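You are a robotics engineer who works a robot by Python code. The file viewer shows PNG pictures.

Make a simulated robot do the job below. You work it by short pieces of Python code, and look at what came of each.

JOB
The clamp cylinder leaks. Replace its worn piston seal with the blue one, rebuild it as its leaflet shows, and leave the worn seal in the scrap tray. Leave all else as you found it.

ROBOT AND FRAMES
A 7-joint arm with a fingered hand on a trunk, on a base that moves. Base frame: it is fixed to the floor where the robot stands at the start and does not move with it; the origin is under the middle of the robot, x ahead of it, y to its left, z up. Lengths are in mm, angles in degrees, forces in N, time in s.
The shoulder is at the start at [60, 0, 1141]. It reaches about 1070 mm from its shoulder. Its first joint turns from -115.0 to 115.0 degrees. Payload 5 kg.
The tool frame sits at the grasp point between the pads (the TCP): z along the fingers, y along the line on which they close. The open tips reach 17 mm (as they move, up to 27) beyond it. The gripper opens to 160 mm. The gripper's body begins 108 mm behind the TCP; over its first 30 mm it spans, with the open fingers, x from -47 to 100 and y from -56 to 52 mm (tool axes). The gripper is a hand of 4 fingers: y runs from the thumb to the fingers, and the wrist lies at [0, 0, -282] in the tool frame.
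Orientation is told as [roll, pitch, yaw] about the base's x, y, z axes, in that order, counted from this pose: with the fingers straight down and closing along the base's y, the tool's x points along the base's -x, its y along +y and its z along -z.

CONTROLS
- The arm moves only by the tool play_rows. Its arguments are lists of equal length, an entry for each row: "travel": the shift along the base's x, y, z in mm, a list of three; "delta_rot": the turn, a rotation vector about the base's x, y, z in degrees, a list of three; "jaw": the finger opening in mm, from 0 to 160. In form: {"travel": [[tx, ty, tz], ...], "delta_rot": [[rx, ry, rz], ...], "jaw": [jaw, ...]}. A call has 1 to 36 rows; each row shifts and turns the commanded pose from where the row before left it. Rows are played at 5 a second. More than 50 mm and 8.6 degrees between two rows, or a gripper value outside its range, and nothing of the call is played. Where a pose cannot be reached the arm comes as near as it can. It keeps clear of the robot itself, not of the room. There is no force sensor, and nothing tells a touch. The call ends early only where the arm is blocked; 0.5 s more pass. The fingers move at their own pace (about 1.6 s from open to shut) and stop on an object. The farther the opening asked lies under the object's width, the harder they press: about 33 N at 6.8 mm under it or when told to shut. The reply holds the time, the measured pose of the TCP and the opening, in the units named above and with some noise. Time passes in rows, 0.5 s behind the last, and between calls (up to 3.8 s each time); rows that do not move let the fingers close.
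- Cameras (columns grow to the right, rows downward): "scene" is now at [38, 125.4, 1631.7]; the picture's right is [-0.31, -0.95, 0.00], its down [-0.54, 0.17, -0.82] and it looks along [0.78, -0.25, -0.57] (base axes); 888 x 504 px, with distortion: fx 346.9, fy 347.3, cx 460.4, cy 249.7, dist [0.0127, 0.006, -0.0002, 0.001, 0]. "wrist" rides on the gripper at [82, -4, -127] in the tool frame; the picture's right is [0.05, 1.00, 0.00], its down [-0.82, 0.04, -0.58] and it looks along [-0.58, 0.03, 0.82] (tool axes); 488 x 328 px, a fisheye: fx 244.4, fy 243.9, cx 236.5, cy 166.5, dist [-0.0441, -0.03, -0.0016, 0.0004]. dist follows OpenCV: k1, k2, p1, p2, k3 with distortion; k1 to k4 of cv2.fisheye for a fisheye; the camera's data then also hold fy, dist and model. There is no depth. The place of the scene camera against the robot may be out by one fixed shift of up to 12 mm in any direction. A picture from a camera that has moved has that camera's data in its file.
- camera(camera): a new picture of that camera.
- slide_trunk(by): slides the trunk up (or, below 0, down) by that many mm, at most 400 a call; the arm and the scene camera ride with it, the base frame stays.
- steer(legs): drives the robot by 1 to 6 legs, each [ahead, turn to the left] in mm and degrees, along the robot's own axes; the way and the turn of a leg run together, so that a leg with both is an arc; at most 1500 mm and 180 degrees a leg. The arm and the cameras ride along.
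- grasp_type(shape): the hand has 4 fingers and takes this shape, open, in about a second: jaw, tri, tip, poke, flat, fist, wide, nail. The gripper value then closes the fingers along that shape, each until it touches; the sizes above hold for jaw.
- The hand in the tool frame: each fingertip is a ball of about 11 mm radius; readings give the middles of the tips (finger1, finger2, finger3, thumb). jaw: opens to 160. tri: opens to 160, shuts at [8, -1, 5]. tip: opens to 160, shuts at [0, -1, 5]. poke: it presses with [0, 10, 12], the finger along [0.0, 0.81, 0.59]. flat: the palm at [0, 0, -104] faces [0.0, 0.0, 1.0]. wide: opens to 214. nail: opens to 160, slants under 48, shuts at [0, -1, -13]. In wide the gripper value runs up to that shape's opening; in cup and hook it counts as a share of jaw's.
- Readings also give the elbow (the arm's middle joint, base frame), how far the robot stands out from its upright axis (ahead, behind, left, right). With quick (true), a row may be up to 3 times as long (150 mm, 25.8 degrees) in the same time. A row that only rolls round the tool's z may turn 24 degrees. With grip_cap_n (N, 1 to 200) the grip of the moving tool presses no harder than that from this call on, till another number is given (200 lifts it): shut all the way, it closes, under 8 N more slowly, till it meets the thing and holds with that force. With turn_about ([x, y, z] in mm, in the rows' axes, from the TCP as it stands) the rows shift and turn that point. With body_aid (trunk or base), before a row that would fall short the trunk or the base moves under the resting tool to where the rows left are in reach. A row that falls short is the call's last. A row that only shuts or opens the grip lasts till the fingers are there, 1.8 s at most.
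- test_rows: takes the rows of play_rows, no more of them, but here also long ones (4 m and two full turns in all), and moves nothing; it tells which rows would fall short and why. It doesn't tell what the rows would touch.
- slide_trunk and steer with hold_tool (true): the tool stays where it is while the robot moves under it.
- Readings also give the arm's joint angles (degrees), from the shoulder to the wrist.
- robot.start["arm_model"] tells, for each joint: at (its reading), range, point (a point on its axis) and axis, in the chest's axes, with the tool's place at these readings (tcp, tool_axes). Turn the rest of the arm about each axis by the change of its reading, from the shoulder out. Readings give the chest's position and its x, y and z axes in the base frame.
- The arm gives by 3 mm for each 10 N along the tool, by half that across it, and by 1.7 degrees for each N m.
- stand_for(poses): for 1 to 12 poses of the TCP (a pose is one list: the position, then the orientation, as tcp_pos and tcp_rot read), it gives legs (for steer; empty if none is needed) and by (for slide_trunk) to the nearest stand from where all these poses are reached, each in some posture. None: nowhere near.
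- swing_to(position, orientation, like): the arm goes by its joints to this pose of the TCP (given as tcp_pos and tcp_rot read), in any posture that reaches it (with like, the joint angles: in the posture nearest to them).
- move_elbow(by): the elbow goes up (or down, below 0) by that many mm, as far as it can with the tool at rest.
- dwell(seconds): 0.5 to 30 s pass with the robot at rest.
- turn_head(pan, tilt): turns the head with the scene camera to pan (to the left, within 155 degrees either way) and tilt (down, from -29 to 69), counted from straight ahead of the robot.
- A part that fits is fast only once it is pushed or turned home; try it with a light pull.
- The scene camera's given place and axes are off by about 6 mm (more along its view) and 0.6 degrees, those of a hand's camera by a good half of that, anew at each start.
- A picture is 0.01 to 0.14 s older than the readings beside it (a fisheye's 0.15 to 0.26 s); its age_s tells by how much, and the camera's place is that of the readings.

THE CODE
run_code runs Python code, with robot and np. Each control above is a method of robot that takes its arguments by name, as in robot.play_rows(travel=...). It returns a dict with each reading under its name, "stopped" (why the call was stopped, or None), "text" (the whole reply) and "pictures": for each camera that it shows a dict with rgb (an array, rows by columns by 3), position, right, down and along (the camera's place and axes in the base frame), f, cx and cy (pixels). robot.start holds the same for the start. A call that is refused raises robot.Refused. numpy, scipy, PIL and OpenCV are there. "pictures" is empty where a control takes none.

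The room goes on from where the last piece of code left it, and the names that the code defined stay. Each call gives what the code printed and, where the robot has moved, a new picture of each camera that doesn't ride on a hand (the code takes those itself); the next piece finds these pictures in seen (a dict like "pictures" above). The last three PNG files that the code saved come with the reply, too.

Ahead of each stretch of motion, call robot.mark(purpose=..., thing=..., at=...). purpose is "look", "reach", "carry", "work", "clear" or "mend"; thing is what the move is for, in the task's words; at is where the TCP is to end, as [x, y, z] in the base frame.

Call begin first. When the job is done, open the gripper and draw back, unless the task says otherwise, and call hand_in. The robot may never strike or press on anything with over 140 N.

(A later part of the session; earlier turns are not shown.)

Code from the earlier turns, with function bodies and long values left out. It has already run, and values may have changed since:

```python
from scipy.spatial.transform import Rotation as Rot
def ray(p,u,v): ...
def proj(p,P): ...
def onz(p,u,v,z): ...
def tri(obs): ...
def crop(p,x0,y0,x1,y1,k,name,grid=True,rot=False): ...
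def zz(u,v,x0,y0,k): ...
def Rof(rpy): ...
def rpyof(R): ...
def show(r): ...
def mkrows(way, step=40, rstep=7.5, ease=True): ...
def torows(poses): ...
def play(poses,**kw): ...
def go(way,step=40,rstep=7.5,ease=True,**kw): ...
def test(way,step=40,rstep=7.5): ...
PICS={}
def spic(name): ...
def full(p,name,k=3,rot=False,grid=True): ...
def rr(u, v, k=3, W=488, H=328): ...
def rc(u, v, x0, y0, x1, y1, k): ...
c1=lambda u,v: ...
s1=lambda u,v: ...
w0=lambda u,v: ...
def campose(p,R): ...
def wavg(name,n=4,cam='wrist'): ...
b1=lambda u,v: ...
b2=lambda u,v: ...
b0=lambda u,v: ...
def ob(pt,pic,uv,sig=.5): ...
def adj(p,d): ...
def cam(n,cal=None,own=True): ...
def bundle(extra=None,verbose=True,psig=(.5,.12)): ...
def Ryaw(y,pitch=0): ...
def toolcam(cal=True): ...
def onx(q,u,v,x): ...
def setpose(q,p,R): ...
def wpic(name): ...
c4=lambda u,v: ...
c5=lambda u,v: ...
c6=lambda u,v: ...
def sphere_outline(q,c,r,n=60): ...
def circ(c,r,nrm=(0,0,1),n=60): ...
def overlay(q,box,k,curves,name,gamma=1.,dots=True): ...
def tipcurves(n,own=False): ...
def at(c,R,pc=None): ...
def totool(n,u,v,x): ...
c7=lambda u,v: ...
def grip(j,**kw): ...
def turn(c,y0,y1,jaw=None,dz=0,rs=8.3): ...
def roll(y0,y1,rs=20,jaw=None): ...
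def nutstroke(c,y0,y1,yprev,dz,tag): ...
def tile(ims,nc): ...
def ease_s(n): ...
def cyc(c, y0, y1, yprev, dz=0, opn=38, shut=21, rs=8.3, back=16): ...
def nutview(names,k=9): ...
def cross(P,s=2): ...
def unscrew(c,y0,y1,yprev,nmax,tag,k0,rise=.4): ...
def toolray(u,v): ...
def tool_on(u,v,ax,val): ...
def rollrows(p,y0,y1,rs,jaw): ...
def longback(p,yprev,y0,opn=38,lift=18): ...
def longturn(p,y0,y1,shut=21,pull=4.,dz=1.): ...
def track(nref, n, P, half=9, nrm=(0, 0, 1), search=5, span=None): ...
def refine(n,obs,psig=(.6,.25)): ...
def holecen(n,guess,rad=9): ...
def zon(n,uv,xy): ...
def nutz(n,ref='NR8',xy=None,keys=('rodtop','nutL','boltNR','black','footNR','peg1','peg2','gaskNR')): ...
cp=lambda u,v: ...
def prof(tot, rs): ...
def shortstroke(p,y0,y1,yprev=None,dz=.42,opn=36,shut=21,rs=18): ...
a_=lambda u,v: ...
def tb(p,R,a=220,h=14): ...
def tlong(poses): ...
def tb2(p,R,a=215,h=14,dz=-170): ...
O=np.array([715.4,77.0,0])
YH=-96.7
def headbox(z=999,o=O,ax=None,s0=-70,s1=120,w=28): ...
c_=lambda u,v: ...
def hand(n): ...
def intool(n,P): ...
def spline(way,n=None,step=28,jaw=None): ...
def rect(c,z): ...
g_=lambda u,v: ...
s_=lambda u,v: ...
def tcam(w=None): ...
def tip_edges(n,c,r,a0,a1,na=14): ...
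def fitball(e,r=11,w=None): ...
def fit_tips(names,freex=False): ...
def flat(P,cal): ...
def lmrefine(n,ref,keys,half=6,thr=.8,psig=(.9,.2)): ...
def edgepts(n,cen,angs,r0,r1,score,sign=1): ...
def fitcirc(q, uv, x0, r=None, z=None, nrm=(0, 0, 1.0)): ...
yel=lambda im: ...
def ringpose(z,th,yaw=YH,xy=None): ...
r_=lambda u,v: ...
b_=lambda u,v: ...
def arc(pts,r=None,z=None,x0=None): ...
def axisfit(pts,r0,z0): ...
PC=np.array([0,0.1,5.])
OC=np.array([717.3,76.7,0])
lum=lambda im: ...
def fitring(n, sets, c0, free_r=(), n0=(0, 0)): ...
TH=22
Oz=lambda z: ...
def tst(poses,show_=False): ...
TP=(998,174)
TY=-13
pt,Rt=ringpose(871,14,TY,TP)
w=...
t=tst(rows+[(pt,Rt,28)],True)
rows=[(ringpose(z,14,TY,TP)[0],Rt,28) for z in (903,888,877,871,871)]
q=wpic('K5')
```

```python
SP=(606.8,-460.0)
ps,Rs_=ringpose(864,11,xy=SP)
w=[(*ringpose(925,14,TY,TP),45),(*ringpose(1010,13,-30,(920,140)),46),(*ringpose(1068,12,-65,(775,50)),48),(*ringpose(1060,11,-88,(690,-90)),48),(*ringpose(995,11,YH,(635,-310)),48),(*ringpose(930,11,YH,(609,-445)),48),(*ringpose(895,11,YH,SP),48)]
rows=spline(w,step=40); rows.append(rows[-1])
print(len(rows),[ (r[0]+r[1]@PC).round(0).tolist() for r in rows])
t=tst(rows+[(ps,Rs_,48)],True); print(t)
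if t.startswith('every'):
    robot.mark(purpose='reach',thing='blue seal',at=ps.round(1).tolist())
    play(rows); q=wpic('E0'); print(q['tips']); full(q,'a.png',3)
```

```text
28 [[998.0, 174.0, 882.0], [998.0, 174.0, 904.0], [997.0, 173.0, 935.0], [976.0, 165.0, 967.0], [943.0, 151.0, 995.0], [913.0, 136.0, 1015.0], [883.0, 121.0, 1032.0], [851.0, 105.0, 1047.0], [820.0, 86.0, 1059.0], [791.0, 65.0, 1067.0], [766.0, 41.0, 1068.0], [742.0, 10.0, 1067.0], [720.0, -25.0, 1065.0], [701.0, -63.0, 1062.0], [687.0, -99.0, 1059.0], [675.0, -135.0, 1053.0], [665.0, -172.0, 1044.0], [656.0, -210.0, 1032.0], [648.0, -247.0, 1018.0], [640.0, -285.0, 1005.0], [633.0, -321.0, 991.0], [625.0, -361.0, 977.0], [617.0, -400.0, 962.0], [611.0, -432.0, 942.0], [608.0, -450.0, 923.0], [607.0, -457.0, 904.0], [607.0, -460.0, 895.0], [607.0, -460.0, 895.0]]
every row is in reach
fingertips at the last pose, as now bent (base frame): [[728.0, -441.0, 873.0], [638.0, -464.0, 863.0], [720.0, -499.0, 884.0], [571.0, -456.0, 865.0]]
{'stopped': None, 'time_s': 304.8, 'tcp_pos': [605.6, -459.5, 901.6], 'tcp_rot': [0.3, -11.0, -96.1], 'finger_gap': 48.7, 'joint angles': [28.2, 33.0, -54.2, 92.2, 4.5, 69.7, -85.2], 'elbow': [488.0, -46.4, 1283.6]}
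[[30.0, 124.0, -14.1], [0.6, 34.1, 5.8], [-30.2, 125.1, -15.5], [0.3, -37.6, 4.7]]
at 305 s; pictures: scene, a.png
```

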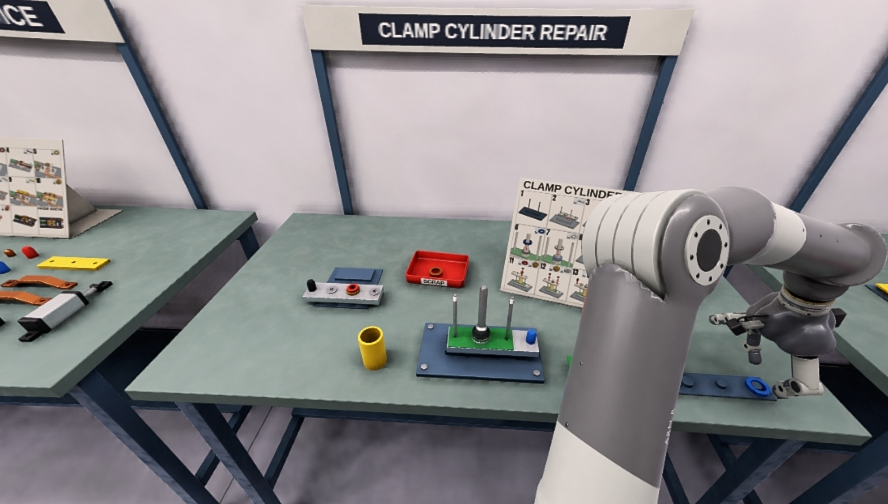

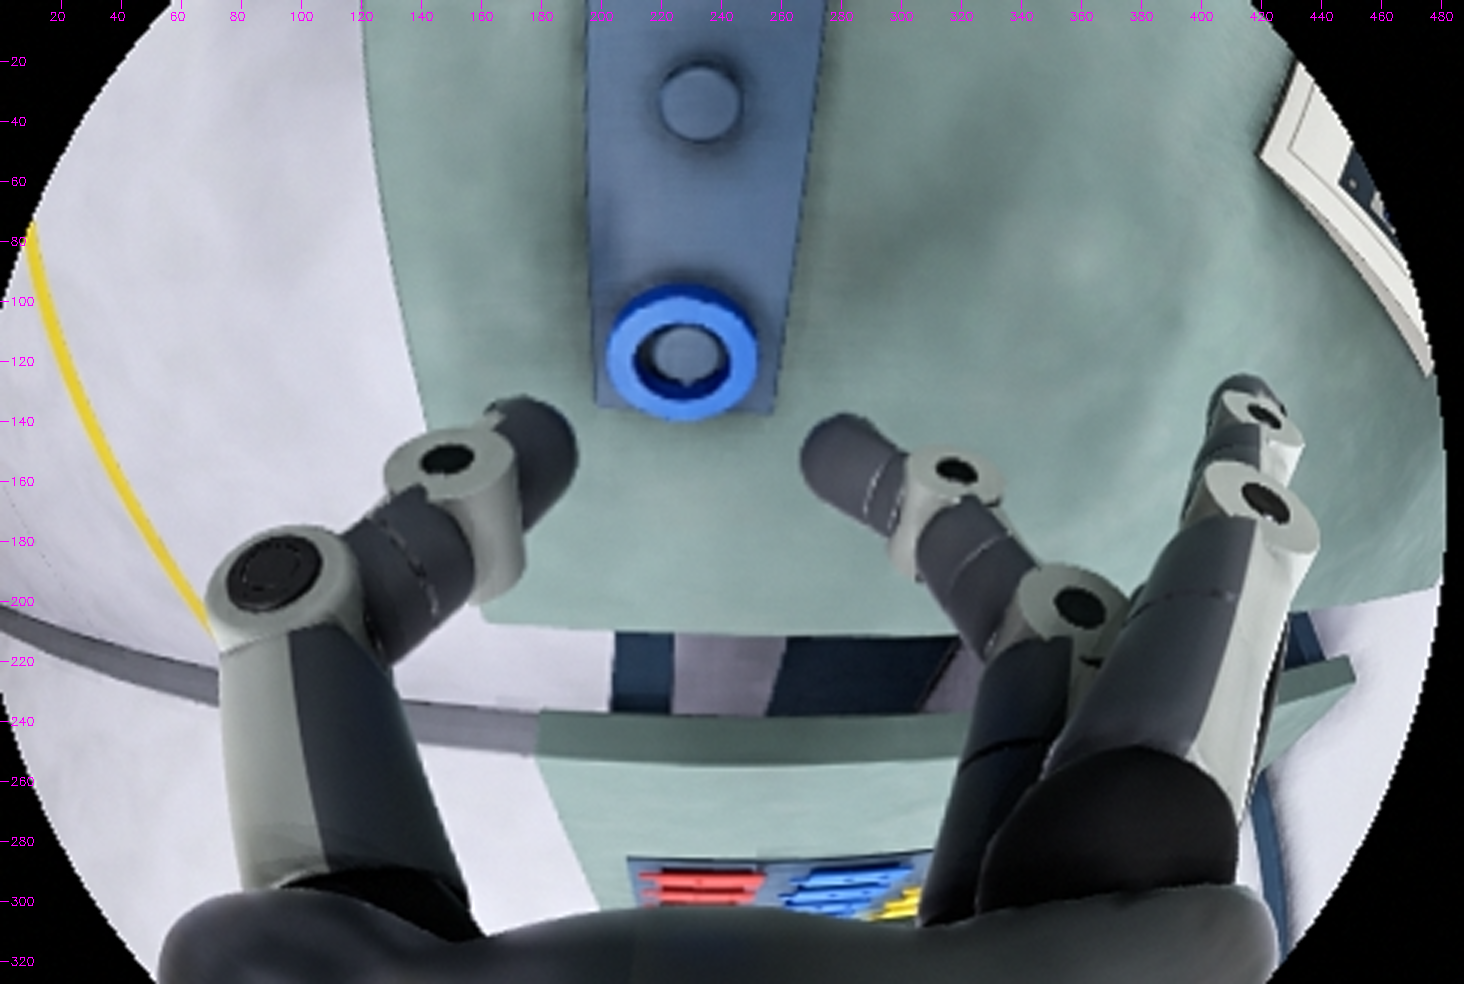

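```python
q=cam('E0'); crop(q,190,85,265,150,16,'a.png')
blue=lambda im: im[:,:,2]-im[:,:,0]
cen=(226.8,118.5)
eo=edgepts('E0',cen,np.arange(170,375,10),17,31,blue,-1)
ei=edgepts('E0',cen,np.arange(0,360,15),9,19,lambda im: im[:,:,2],1)
print(eo.round(1).tolist()); print(ei.round(1).tolist())
for ro in (18.75,19,19.25,19.5):
    print(fitcirc(q,eo,[605,-460,861],r=ro))
for z in (859,861,863,865): print(z,fitcirc(q,eo,[605,-460,19],z=z),fitcirc(q,ei,[605,-460,12],z=z))
crop(cam('R6'),200,235,250,275,20,'b.png'); crop(PICS['SR6'],735,368,785,405,20,'c.png')
```

```text
[[201.7, 114.1], [201.7, 118.5], [201.7, 122.9], [203.6, 126.9], [205.8, 130.6], [208.6, 133.7], [212.3, 135.7], [215.9, 137.4], [219.5, 138.5], [223.1, 139.7], [226.8, 139.6], [230.5, 139.6], [234.2, 138.8], [237.9, 137.7], [241.6, 136.1], [245.2, 133.9], [248.1, 130.8], [250.4, 127.1], [251.6, 122.9], [251.9, 118.5], [251.7, 114.1]]
[[242.8, 118.5], [241.4, 114.6], [238.9, 111.5], [236.0, 109.3], [233.2, 107.5], [229.8, 107.4], [226.8, 107.3], [223.8, 107.4], [220.7, 107.8], [217.7, 109.4], [214.7, 111.5], [211.8, 114.5], [210.5, 118.5], [211.3, 122.6], [212.7, 126.6], [215.8, 129.5], [219.3, 131.5], [223.0, 132.6], [226.8, 132.8], [230.6, 132.6], [234.6, 131.9], [238.0, 129.7], [241.1, 126.8], [242.9, 122.8]]
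(array([ 603.65, -457.64,  865.83]), 18.75, np.float64(0.18))
(array([ 603.49, -459.03,  863.88]), 19.0, np.float64(0.18))
(array([ 603.33, -460.42,  861.94]), 19.25, np.float64(0.19))
(array([ 603.17, -461.81,  859.99]), 19.5, np.float64(0.19))
859 (array([ 603.09, -462.53,  859.  ]), 19.62, np.float64(0.19)) (array([ 603.15, -462.76,  859.  ]), 12.46, np.float64(0.19))
861 (array([ 603.25, -461.1 ,  861.  ]), 19.36, np.float64(0.19)) (array([ 603.32, -461.33,  861.  ]), 12.3, np.float64(0.18))
863 (array([ 603.42, -459.67,  863.  ]), 19.1, np.float64(0.18)) (array([ 603.48, -459.89,  863.  ]), 12.14, np.float64(0.18))
865 (array([ 603.58, -458.24,  865.  ]), 18.85, np.float64(0.18)) (array([ 603.64, -458.46,  865.  ]), 11.97, np.float64(0.18))
at 305 s; pictures: a.png, b.png, c.png
```

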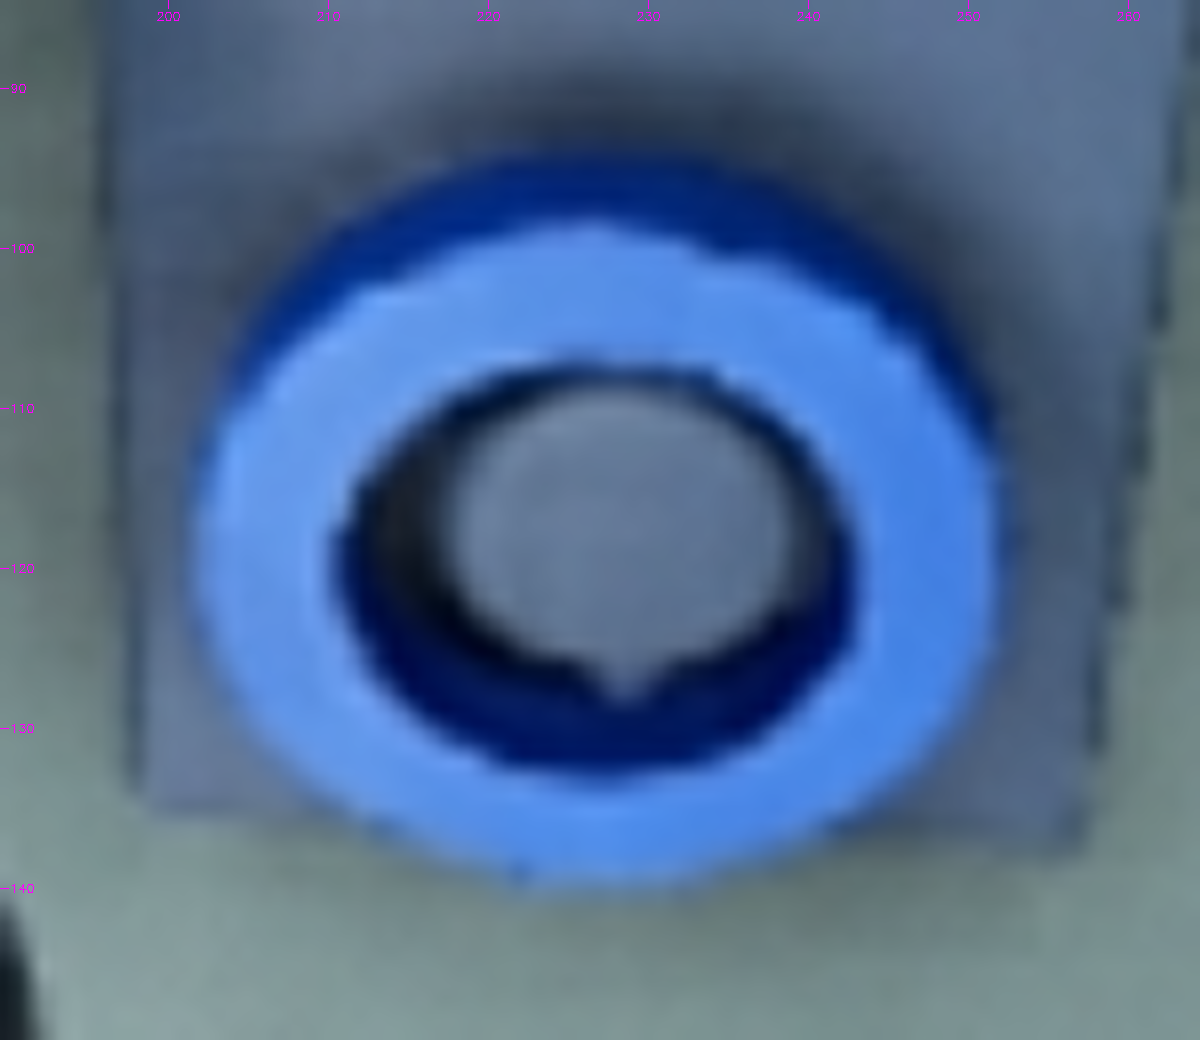

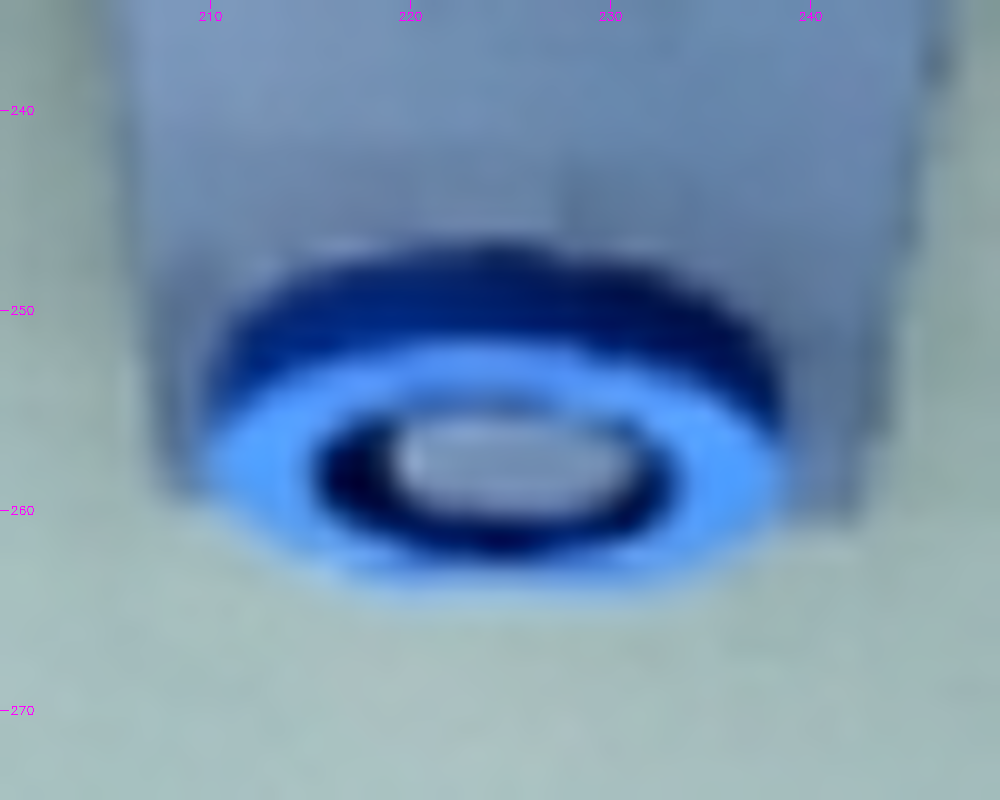

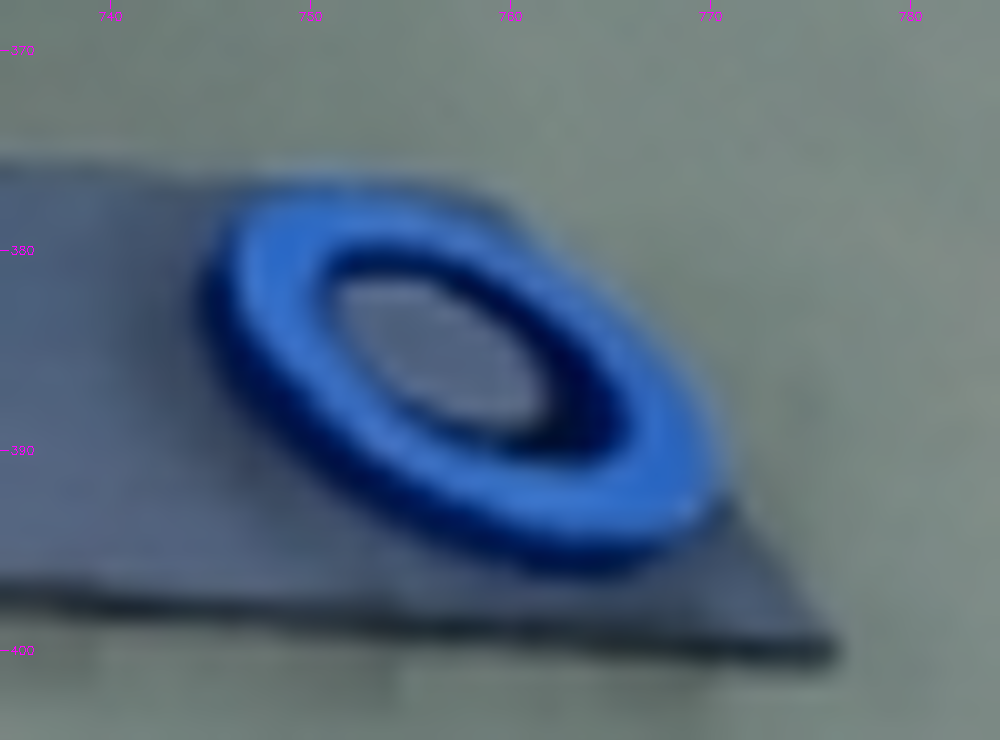

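```python
def rp(z,th,roll=0,yaw=YH,xy=None):
    R=Ryaw(yaw,-th); ax=Ryaw(yaw)[:,0]
    # roll>0 raises the finger side
    Q=Rot.from_rotvec(ax*np.radians(roll)).as_matrix()@R
    if Q[2,1]*roll<0: Q=Rot.from_rotvec(-ax*np.radians(roll)).as_matrix()@R
    c=np.array([*(OC[:2] if xy is None else xy[:2]),z]); return at(c,Q),Q
SP=(604.7,-459.9)
ps,Rs_=rp(863.4,11,2.2,xy=SP)
print([(ps+Rs_@np.array(t)).round(1).tolist() for t in PICS['E0']['tips']])
rows=[(*rp(z,11,r,xy=SP),48) for z,r in ((886,1),(875,2.2),(867.5,2.2),(863.4,2.2),(863.4,2.2))]
play(rows); q=wpic('E1'); print(q['tips']); crop(q,160,100,300,200,10,'a.png')
```

```text
[[731.0, -441.4, 881.2], [638.5, -463.4, 863.8], [724.8, -499.9, 894.1], [567.3, -455.2, 862.2]]
{'stopped': None, 'time_s': 305.9, 'tcp_pos': [601.5, -459.2, 870.8], 'tcp_rot': [1.9, -11.0, -96.4], 'finger_gap': 49.3, 'joint angles': [29.3, 33.3, -52.3, 96.1, 8.9, 63.4, -85.1], 'elbow': [490.6, -50.6, 1281.1]}
[[30.0, 124.0, -14.1], [0.6, 34.1, 5.8], [-30.2, 125.1, -15.5], [-0.1, -35.7, 3.1]]
at 306 s; pictures: scene, a.png
```

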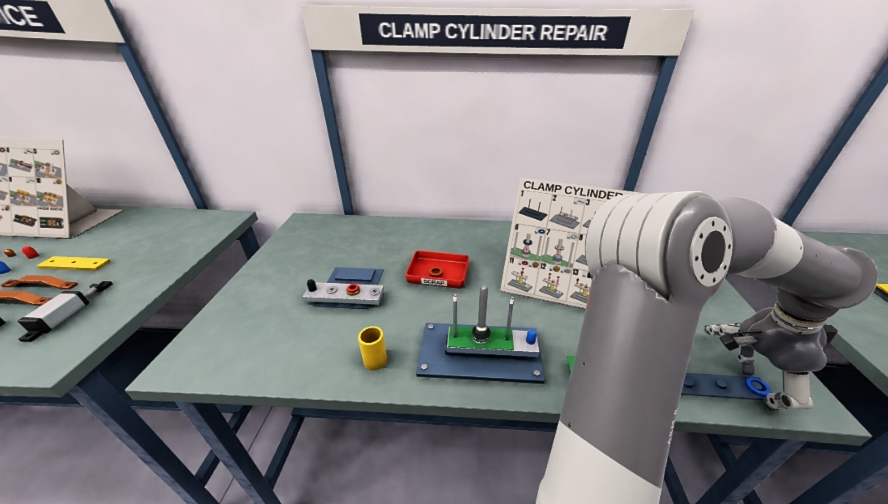

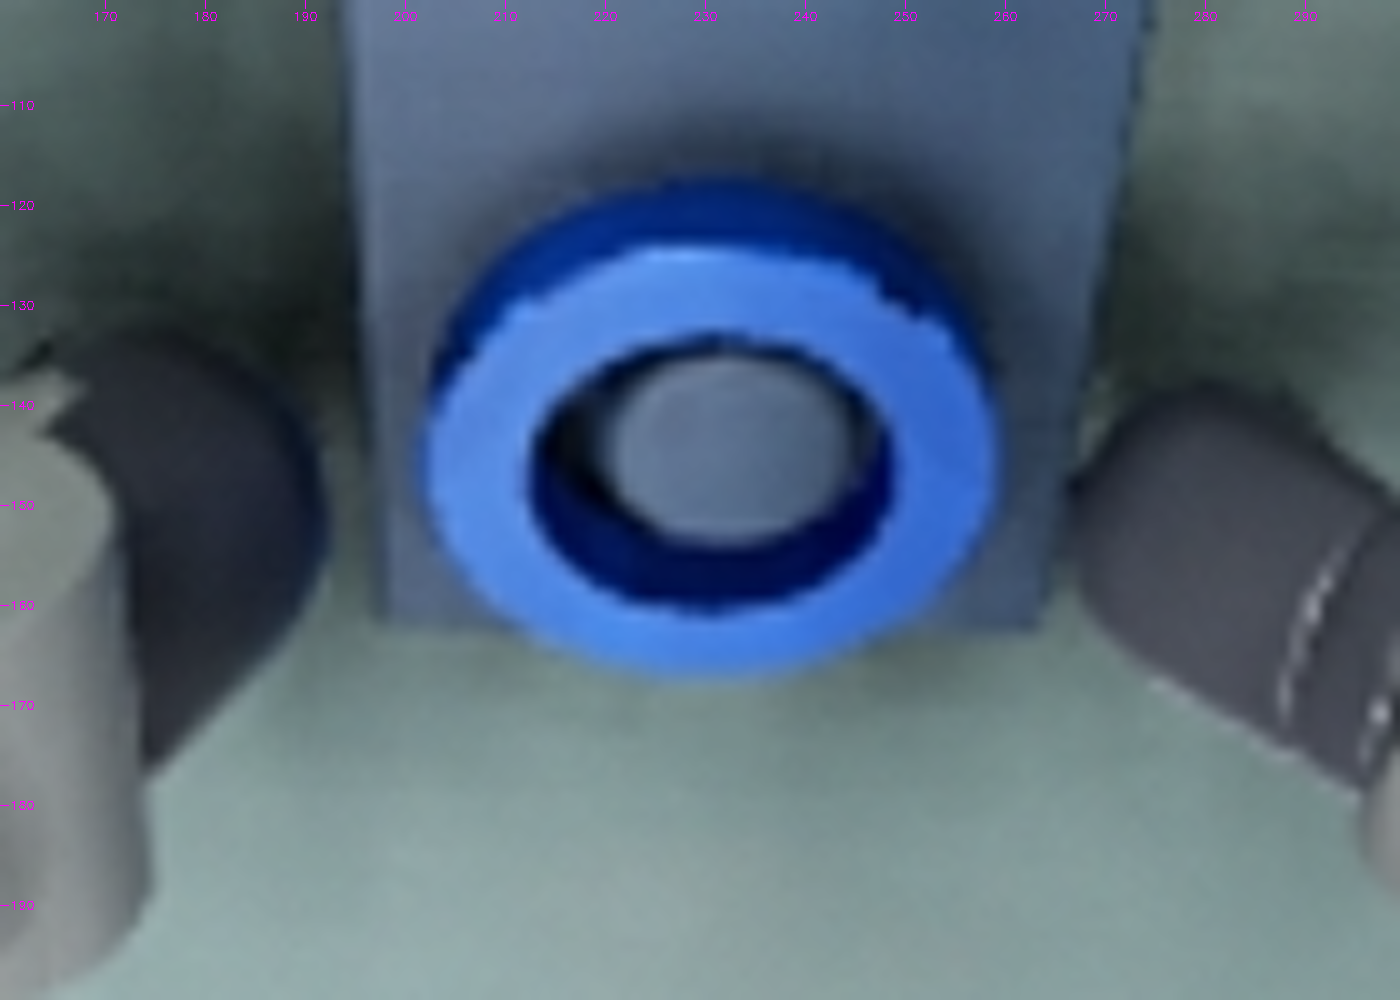

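```python
q=cam('E1'); cen=(230.5,147)
eo=edgepts('E1',cen,np.arange(175,370,10),17,33,blue,-1)
ei=edgepts('E1',cen,np.arange(0,360,15),9,21,lambda im: im[:,:,2],1)
for ro in (19,19.25,19.5):
    c,r_,e=fitcirc(q,eo,[605,-460,861],r=ro); print(c,e,intool('E1',c).round(1),fitcirc(q,ei,[605,-460,12],z=c[2]))
# same measure on the worn seal while held
q=cam('K4'); 
crop(q,190,110,270,180,14,'a.png')
brown=lambda im: im[:,:,1]
eo4=edgepts('K4',(229.5,151),np.arange(215,330,10),12,30,lambda im: im[:,:,1],1)
print(eo4.round(1).tolist())
# white ring on pad
lum=lambda im: im.mean(2)
e8=edgepts('R8',(229.8,149.5),np.arange(170,375,10),17,33,lum,-1)
for ro in (19,19.25,19.5):
    c,r_,e=fitcirc(cam('R8'),e8,[628,-265,866],r=ro); print('white',c,e,intool('R8',c).round(1))
```

```text
[ 602.68 -459.5   862.54] 0.12 [1.4 0.9 8.2] (array([ 602.8 , -459.94,  862.54]), 12.19, np.float64(0.29))
[ 602.61 -460.91  860.98] 0.12 [ 0.3  1.  10. ] (array([ 602.73, -461.35,  860.98]), 12.35, np.float64(0.3))
[ 602.53 -462.32  859.42] 0.12 [-0.8  1.  11.8] (array([ 602.65, -462.77,  859.42]), 12.51, np.float64(0.3))
[[205.0, 168.1], [211.6, 168.9], [217.1, 168.8], [220.6, 170.0], [224.4, 170.0], [227.8, 170.1], [231.2, 170.2], [234.7, 170.2], [238.5, 170.2], [243.0, 170.3], [248.7, 170.2], [243.1, 160.5]]
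white [ 627.12 -263.73  867.53] 0.23 [1.3 0.8 3.1]
white [ 627.   -264.99  865.92] 0.23 [0.2 0.8 4.8]
white [ 626.88 -266.25  864.3 ] 0.23 [-0.9  0.9  6.5]
at 306 s; pictures: a.png
```

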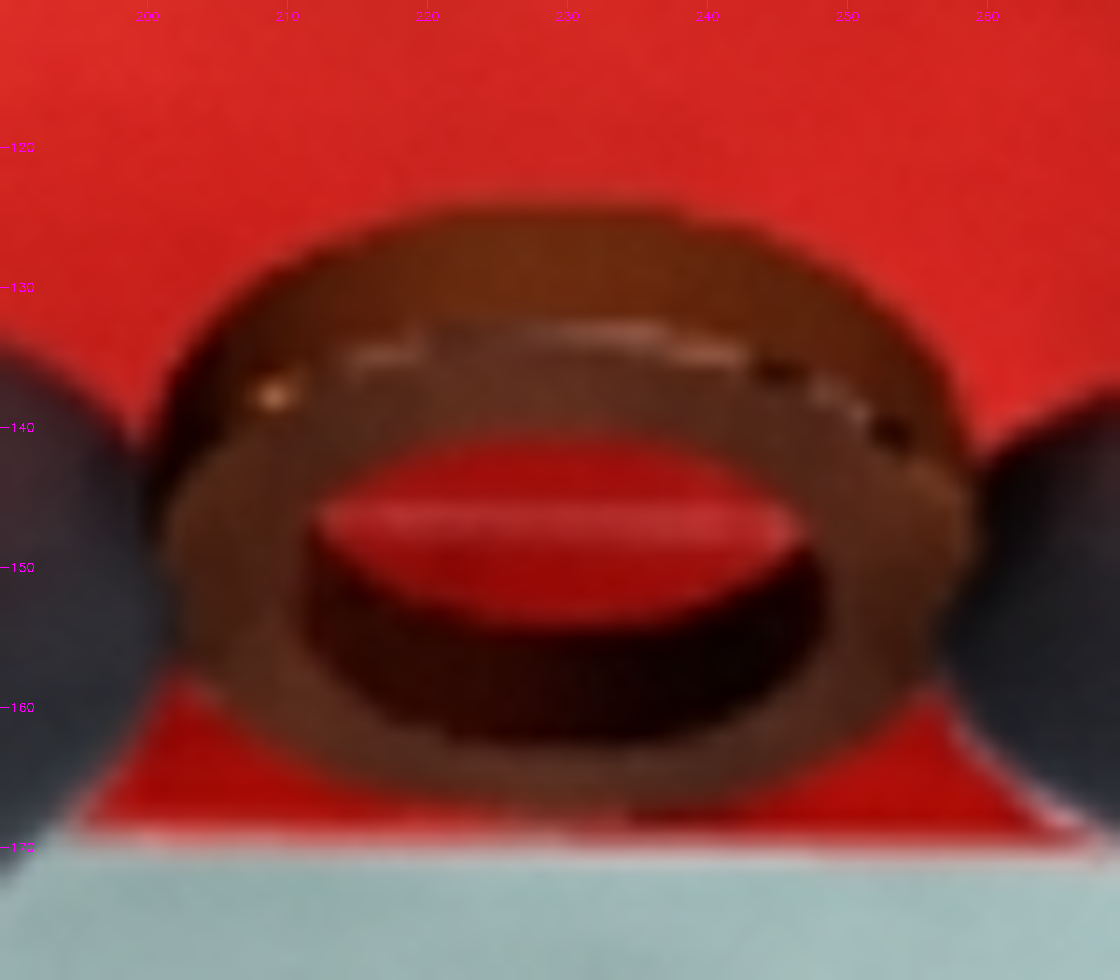

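```python
ps,Rs_=rp(861.0,11,2.2,xy=SP)
play([(ps,Rs_,48),(ps,Rs_,48),(ps,Rs_,31)],grip_cap_n=6)
q=wpic('E2'); print(q['tips']); crop(q,160,100,300,200,10,'a.png')
```

```text
{'stopped': None, 'time_s': 308.2, 'tcp_pos': [603.5, -459.2, 871.2], 'tcp_rot': [1.9, -11.1, -96.4], 'finger_gap': 37.2, 'joint angles': [29.2, 33.4, -52.3, 96.1, 8.9, 63.2, -84.9], 'elbow': [490.6, -50.6, 1281.1]}
[[29.8, 107.7, -1.8], [0.2, 28.1, 5.8], [-29.9, 107.9, -2.4], [-0.3, -29.7, 3.4]]
at 308 s; pictures: scene, a.png
```

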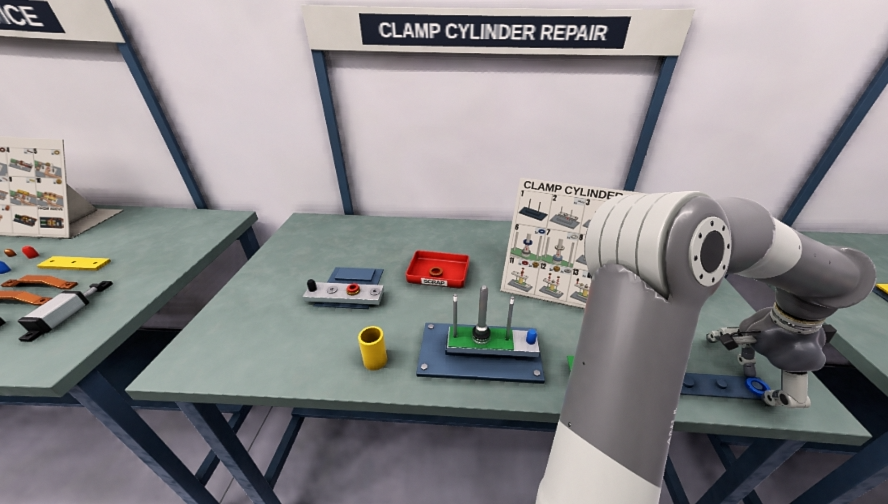

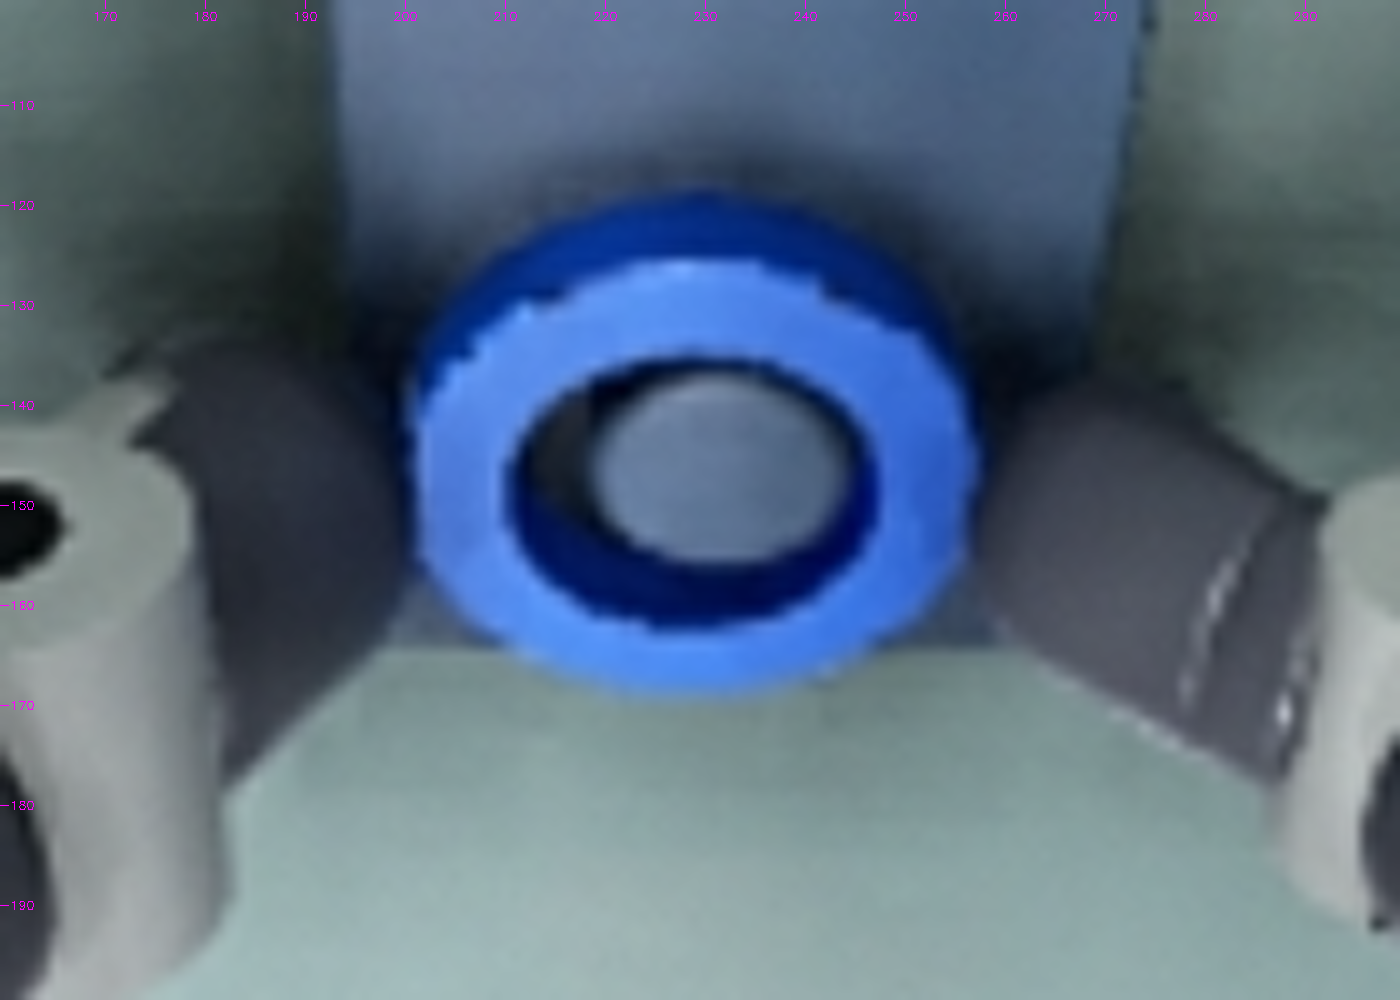

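```python
robot.mark(purpose='carry',thing='blue seal',at=rp(927,11,2.2)[0].round(1).tolist())
rows=[(*rp(z,11,2.2,xy=SP),31) for z in (864,868,874,882,892,892)]
play(rows); q=wpic('E3'); print(q['tips']); crop(q,160,80,300,200,10,'a.png')
```

```text
{'stopped': None, 'time_s': 309.7, 'tcp_pos': [603.6, -459.2, 898.1], 'tcp_rot': [2.3, -10.9, -96.4], 'finger_gap': 33.6, 'joint angles': [28.6, 31.2, -53.3, 94.5, 6.0, 66.7, -84.9], 'elbow': [476.8, -47.1, 1289.8]}
[[29.7, 98.4, 2.8], [-0.2, 25.2, 6.1], [-29.2, 99.1, 3.3], [-0.2, -30.6, 4.6]]
at 310 s; pictures: scene, a.png
```

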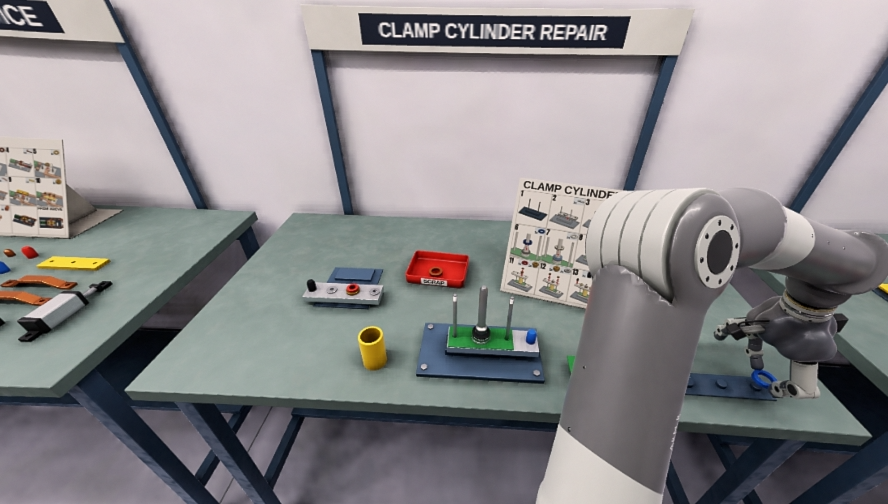

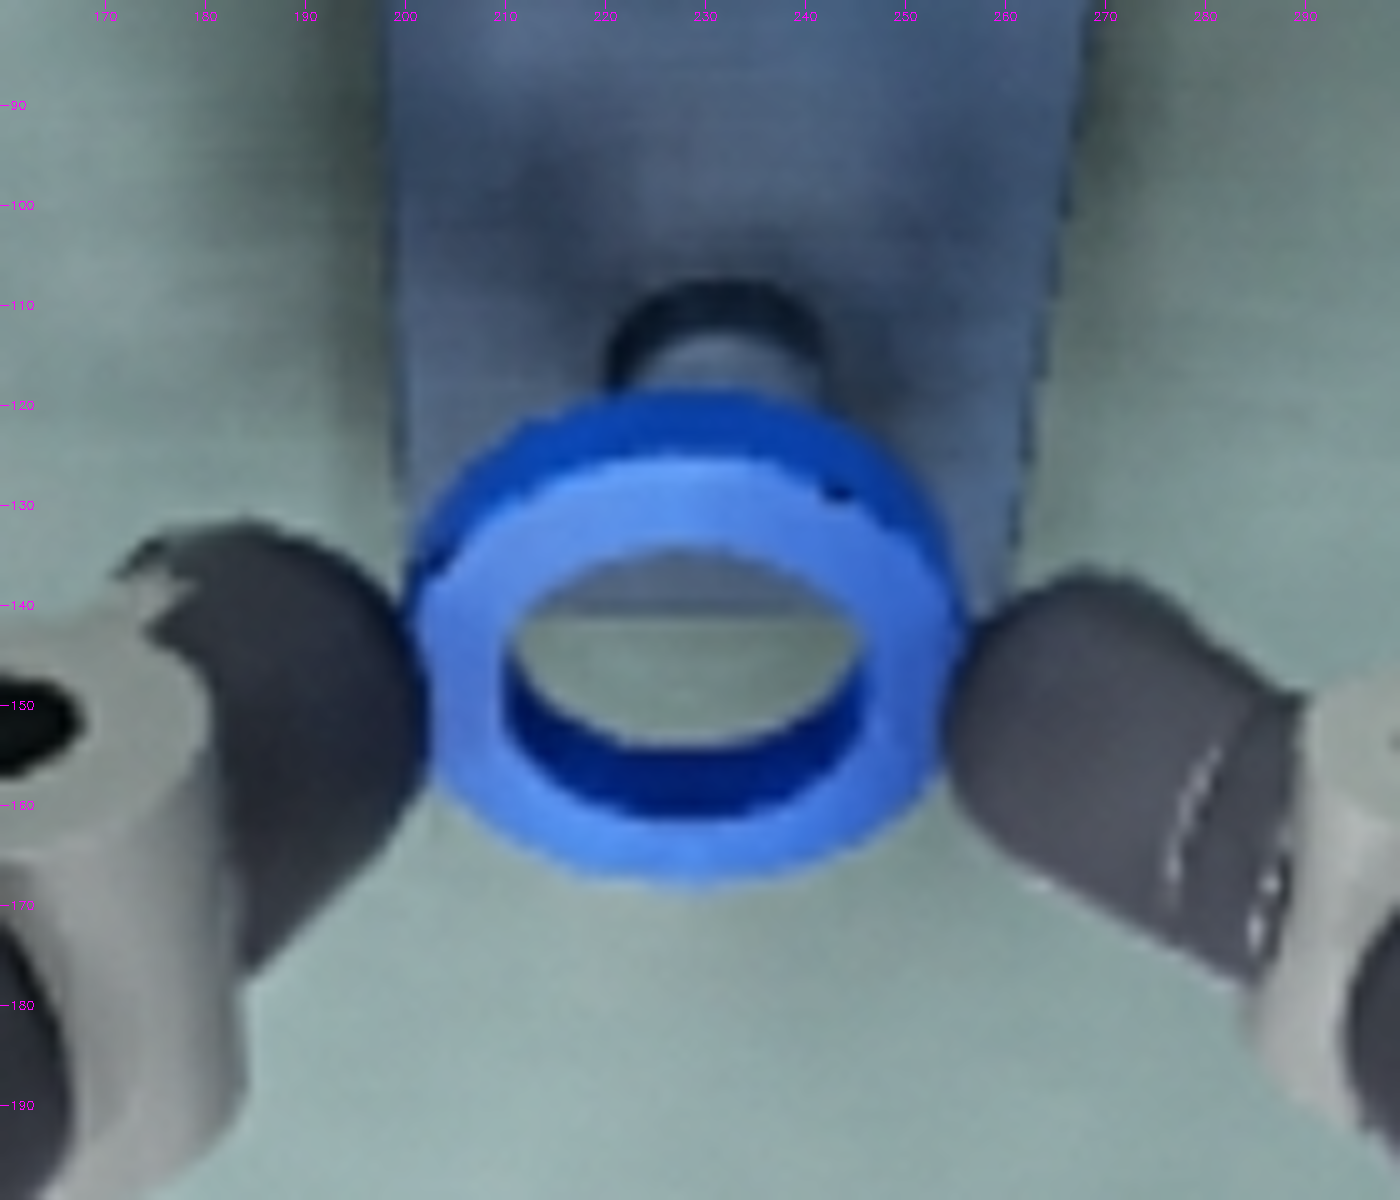

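```python
q=wpic('E4')
def bluefit(n,cen=(228,147.5),ro=19.2):
    b2=lambda im: im[:,:,2]-0.5*im[:,:,0]-0.5*im[:,:,1]
    eo=edgepts(n,cen,np.arange(215,330,10),15,30,b2,-1)
    en=edgepts(n,cen,np.arange(45,140,10),16,27,lambda im: im[:,:,1],-1)
    ei=edgepts(n,cen,np.arange(180,365,15),9,21,lambda im: im[:,:,1]+im[:,:,2],1)
    ei2=edgepts(n,cen,np.arange(30,155,15),9,19,b2,1)
    p,R=hand(n)
    c,nr,rs,e=fitring(n,[(np.vstack([eo,en]),ro,0),(np.vstack([ei,ei2]),12.3,0)],p+R@[0,0,9],free_r=(1,))
    print(n,c.round(2),np.degrees(nr[:2]).round(1),np.round(rs,2),round(e,2),'tool',intool(n,c).round(2),(nr@R).round(3))
    return intool(n,c),nr@R,[eo,en,ei,ei2],c,nr
for n in ('E3','E4'): ct,nt,pts,c,nr=bluefit(n)
im=overlay(cam('E4'),(185,105,275,180),14,[circ(c,19.2,nr),circ(c,12.3,nr),circ(c-8*nr,19.2,nr),circ(c-8*nr,12.3,nr)],'a.png')
```

```text
E3 [ 603.03 -461.09  889.18] [-1.6 -0.4] [19.2  12.37] 0.24 tool [-0.22 -0.72  9.11] [-0.198  0.012 -0.98 ]
E4 [ 603.05 -461.01  889.31] [-1.5 -0.7] [19.2  12.32] 0.25 tool [-0.16 -0.71  8.96] [-0.204  0.014 -0.979]
at 310 s; pictures: a.png
```

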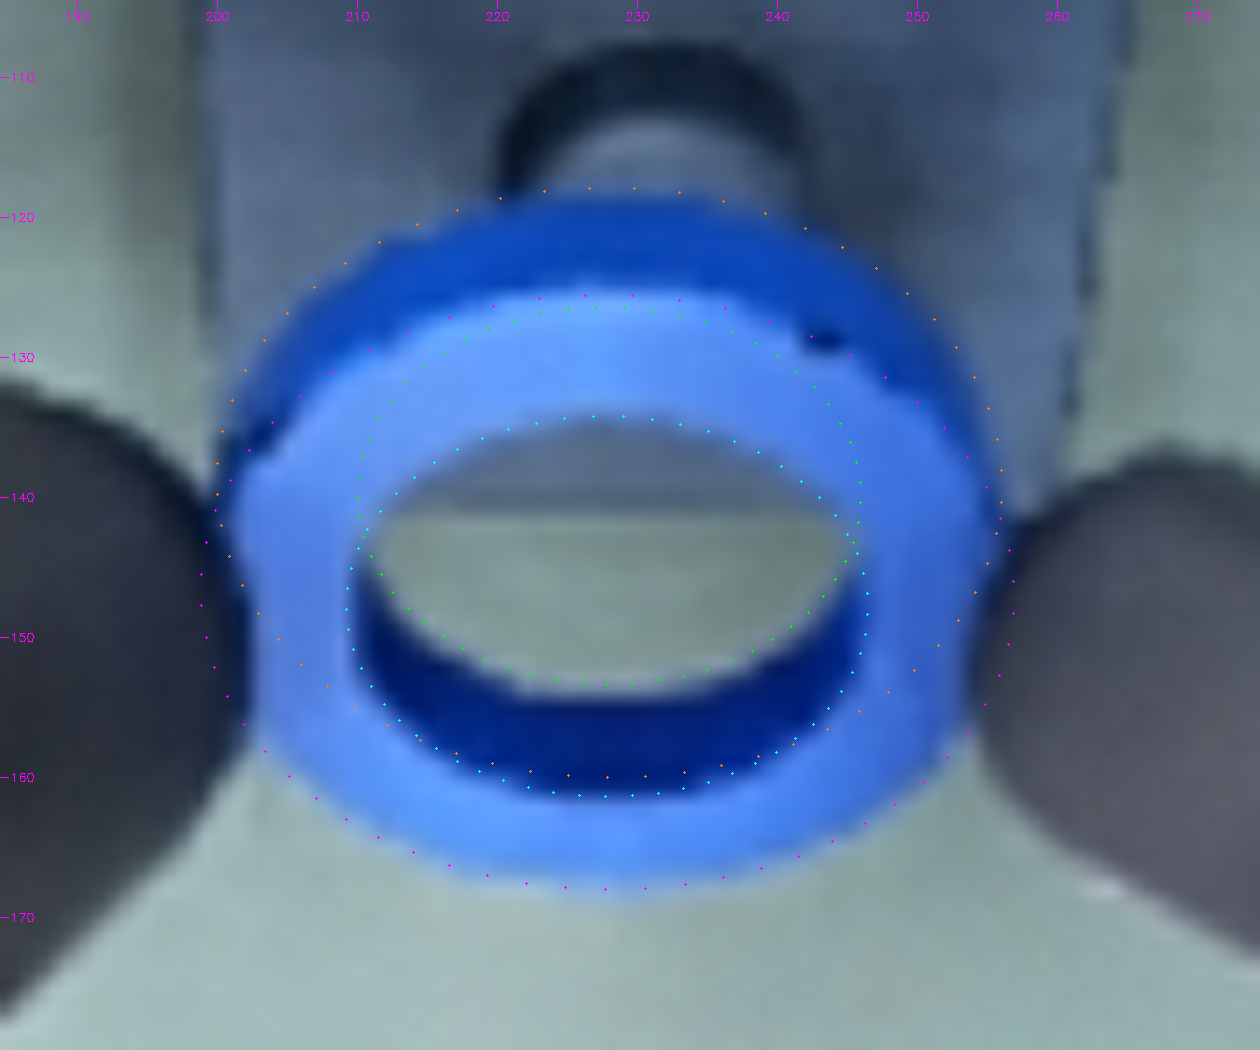

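```python
BT=np.array([-0.2,-0.72,9.05])
RB=rp(900,11.5,1.5)[1]
OFF=np.array([1.4,0.0,0.4])
def bp(z,xy=None,R=None):
    R=RB if R is None else R
    c=np.array([*((np.array(O[:2])+OFF[:2]) if xy is None else xy),z+OFF[2]]); return c-R@BT,R
print(O,bp(925)[0], (RB@nt).round(3))
w=[(*bp(935,(612,-435)),31),(*bp(1005,(645,-280)),31),(*bp(1056,(692,-70)),31),(*bp(1062,(712,40)),31),(*bp(1057),31)]
rows=spline(w,step=36)
rows+=[(*bp(z),31) for z in (1052,1040,1020,996,975,958,949,949)]
print(len(rows),[ (r[0]+r[1]@BT).round(0).tolist() for r in rows])
t=tst(rows+[(*bp(925),31)],True); print(t)
if t.startswith('every'):
    play(rows); q=wpic('E5'); print(q['tips']); full(q,'a.png',3)
```

```text
[715.4  77.    0. ] [717.51868672  78.9295929  934.24426711] [-0.012 -0.004  1.   ]
28 [[605.0, -457.0, 897.0], [608.0, -449.0, 915.0], [613.0, -433.0, 937.0], [619.0, -408.0, 956.0], [625.0, -378.0, 971.0], [632.0, -344.0, 985.0], [639.0, -309.0, 996.0], [646.0, -276.0, 1007.0], [653.0, -243.0, 1017.0], [661.0, -211.0, 1027.0], [668.0, -178.0, 1037.0], [676.0, -144.0, 1045.0], [684.0, -111.0, 1051.0], [691.0, -77.0, 1056.0], [697.0, -43.0, 1059.0], [704.0, -8.0, 1061.0], [710.0, 26.0, 1062.0], [714.0, 52.0, 1062.0], [716.0, 69.0, 1059.0], [717.0, 77.0, 1057.0], [717.0, 77.0, 1052.0], [717.0, 77.0, 1040.0], [717.0, 77.0, 1020.0], [717.0, 77.0, 996.0], [717.0, 77.0, 975.0], [717.0, 77.0, 958.0], [717.0, 77.0, 949.0], [717.0, 77.0, 949.0]]
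every row is in reach
fingertips at the last pose, as now bent (base frame): [[817.0, 97.0, 928.0], [743.0, 75.0, 929.0], [812.0, 39.0, 940.0], [687.0, 81.0, 930.0]]
{'stopped': None, 'time_s': 315.5, 'tcp_pos': [717.0, 79.5, 957.6], 'tcp_rot': [1.3, -11.7, -96.5], 'finger_gap': 32.1, 'joint angles': [-39.0, 7.7, -44.4, 107.5, -30.1, 81.6, -5.5], 'elbow': [343.1, 88.2, 1349.8]}
[[29.6, 123.8, -15.2], [-0.2, 25.2, 6.1], [-30.0, 123.0, -11.9], [-0.4, -27.5, 4.1]]
at 315 s; pictures: scene, a.png
```

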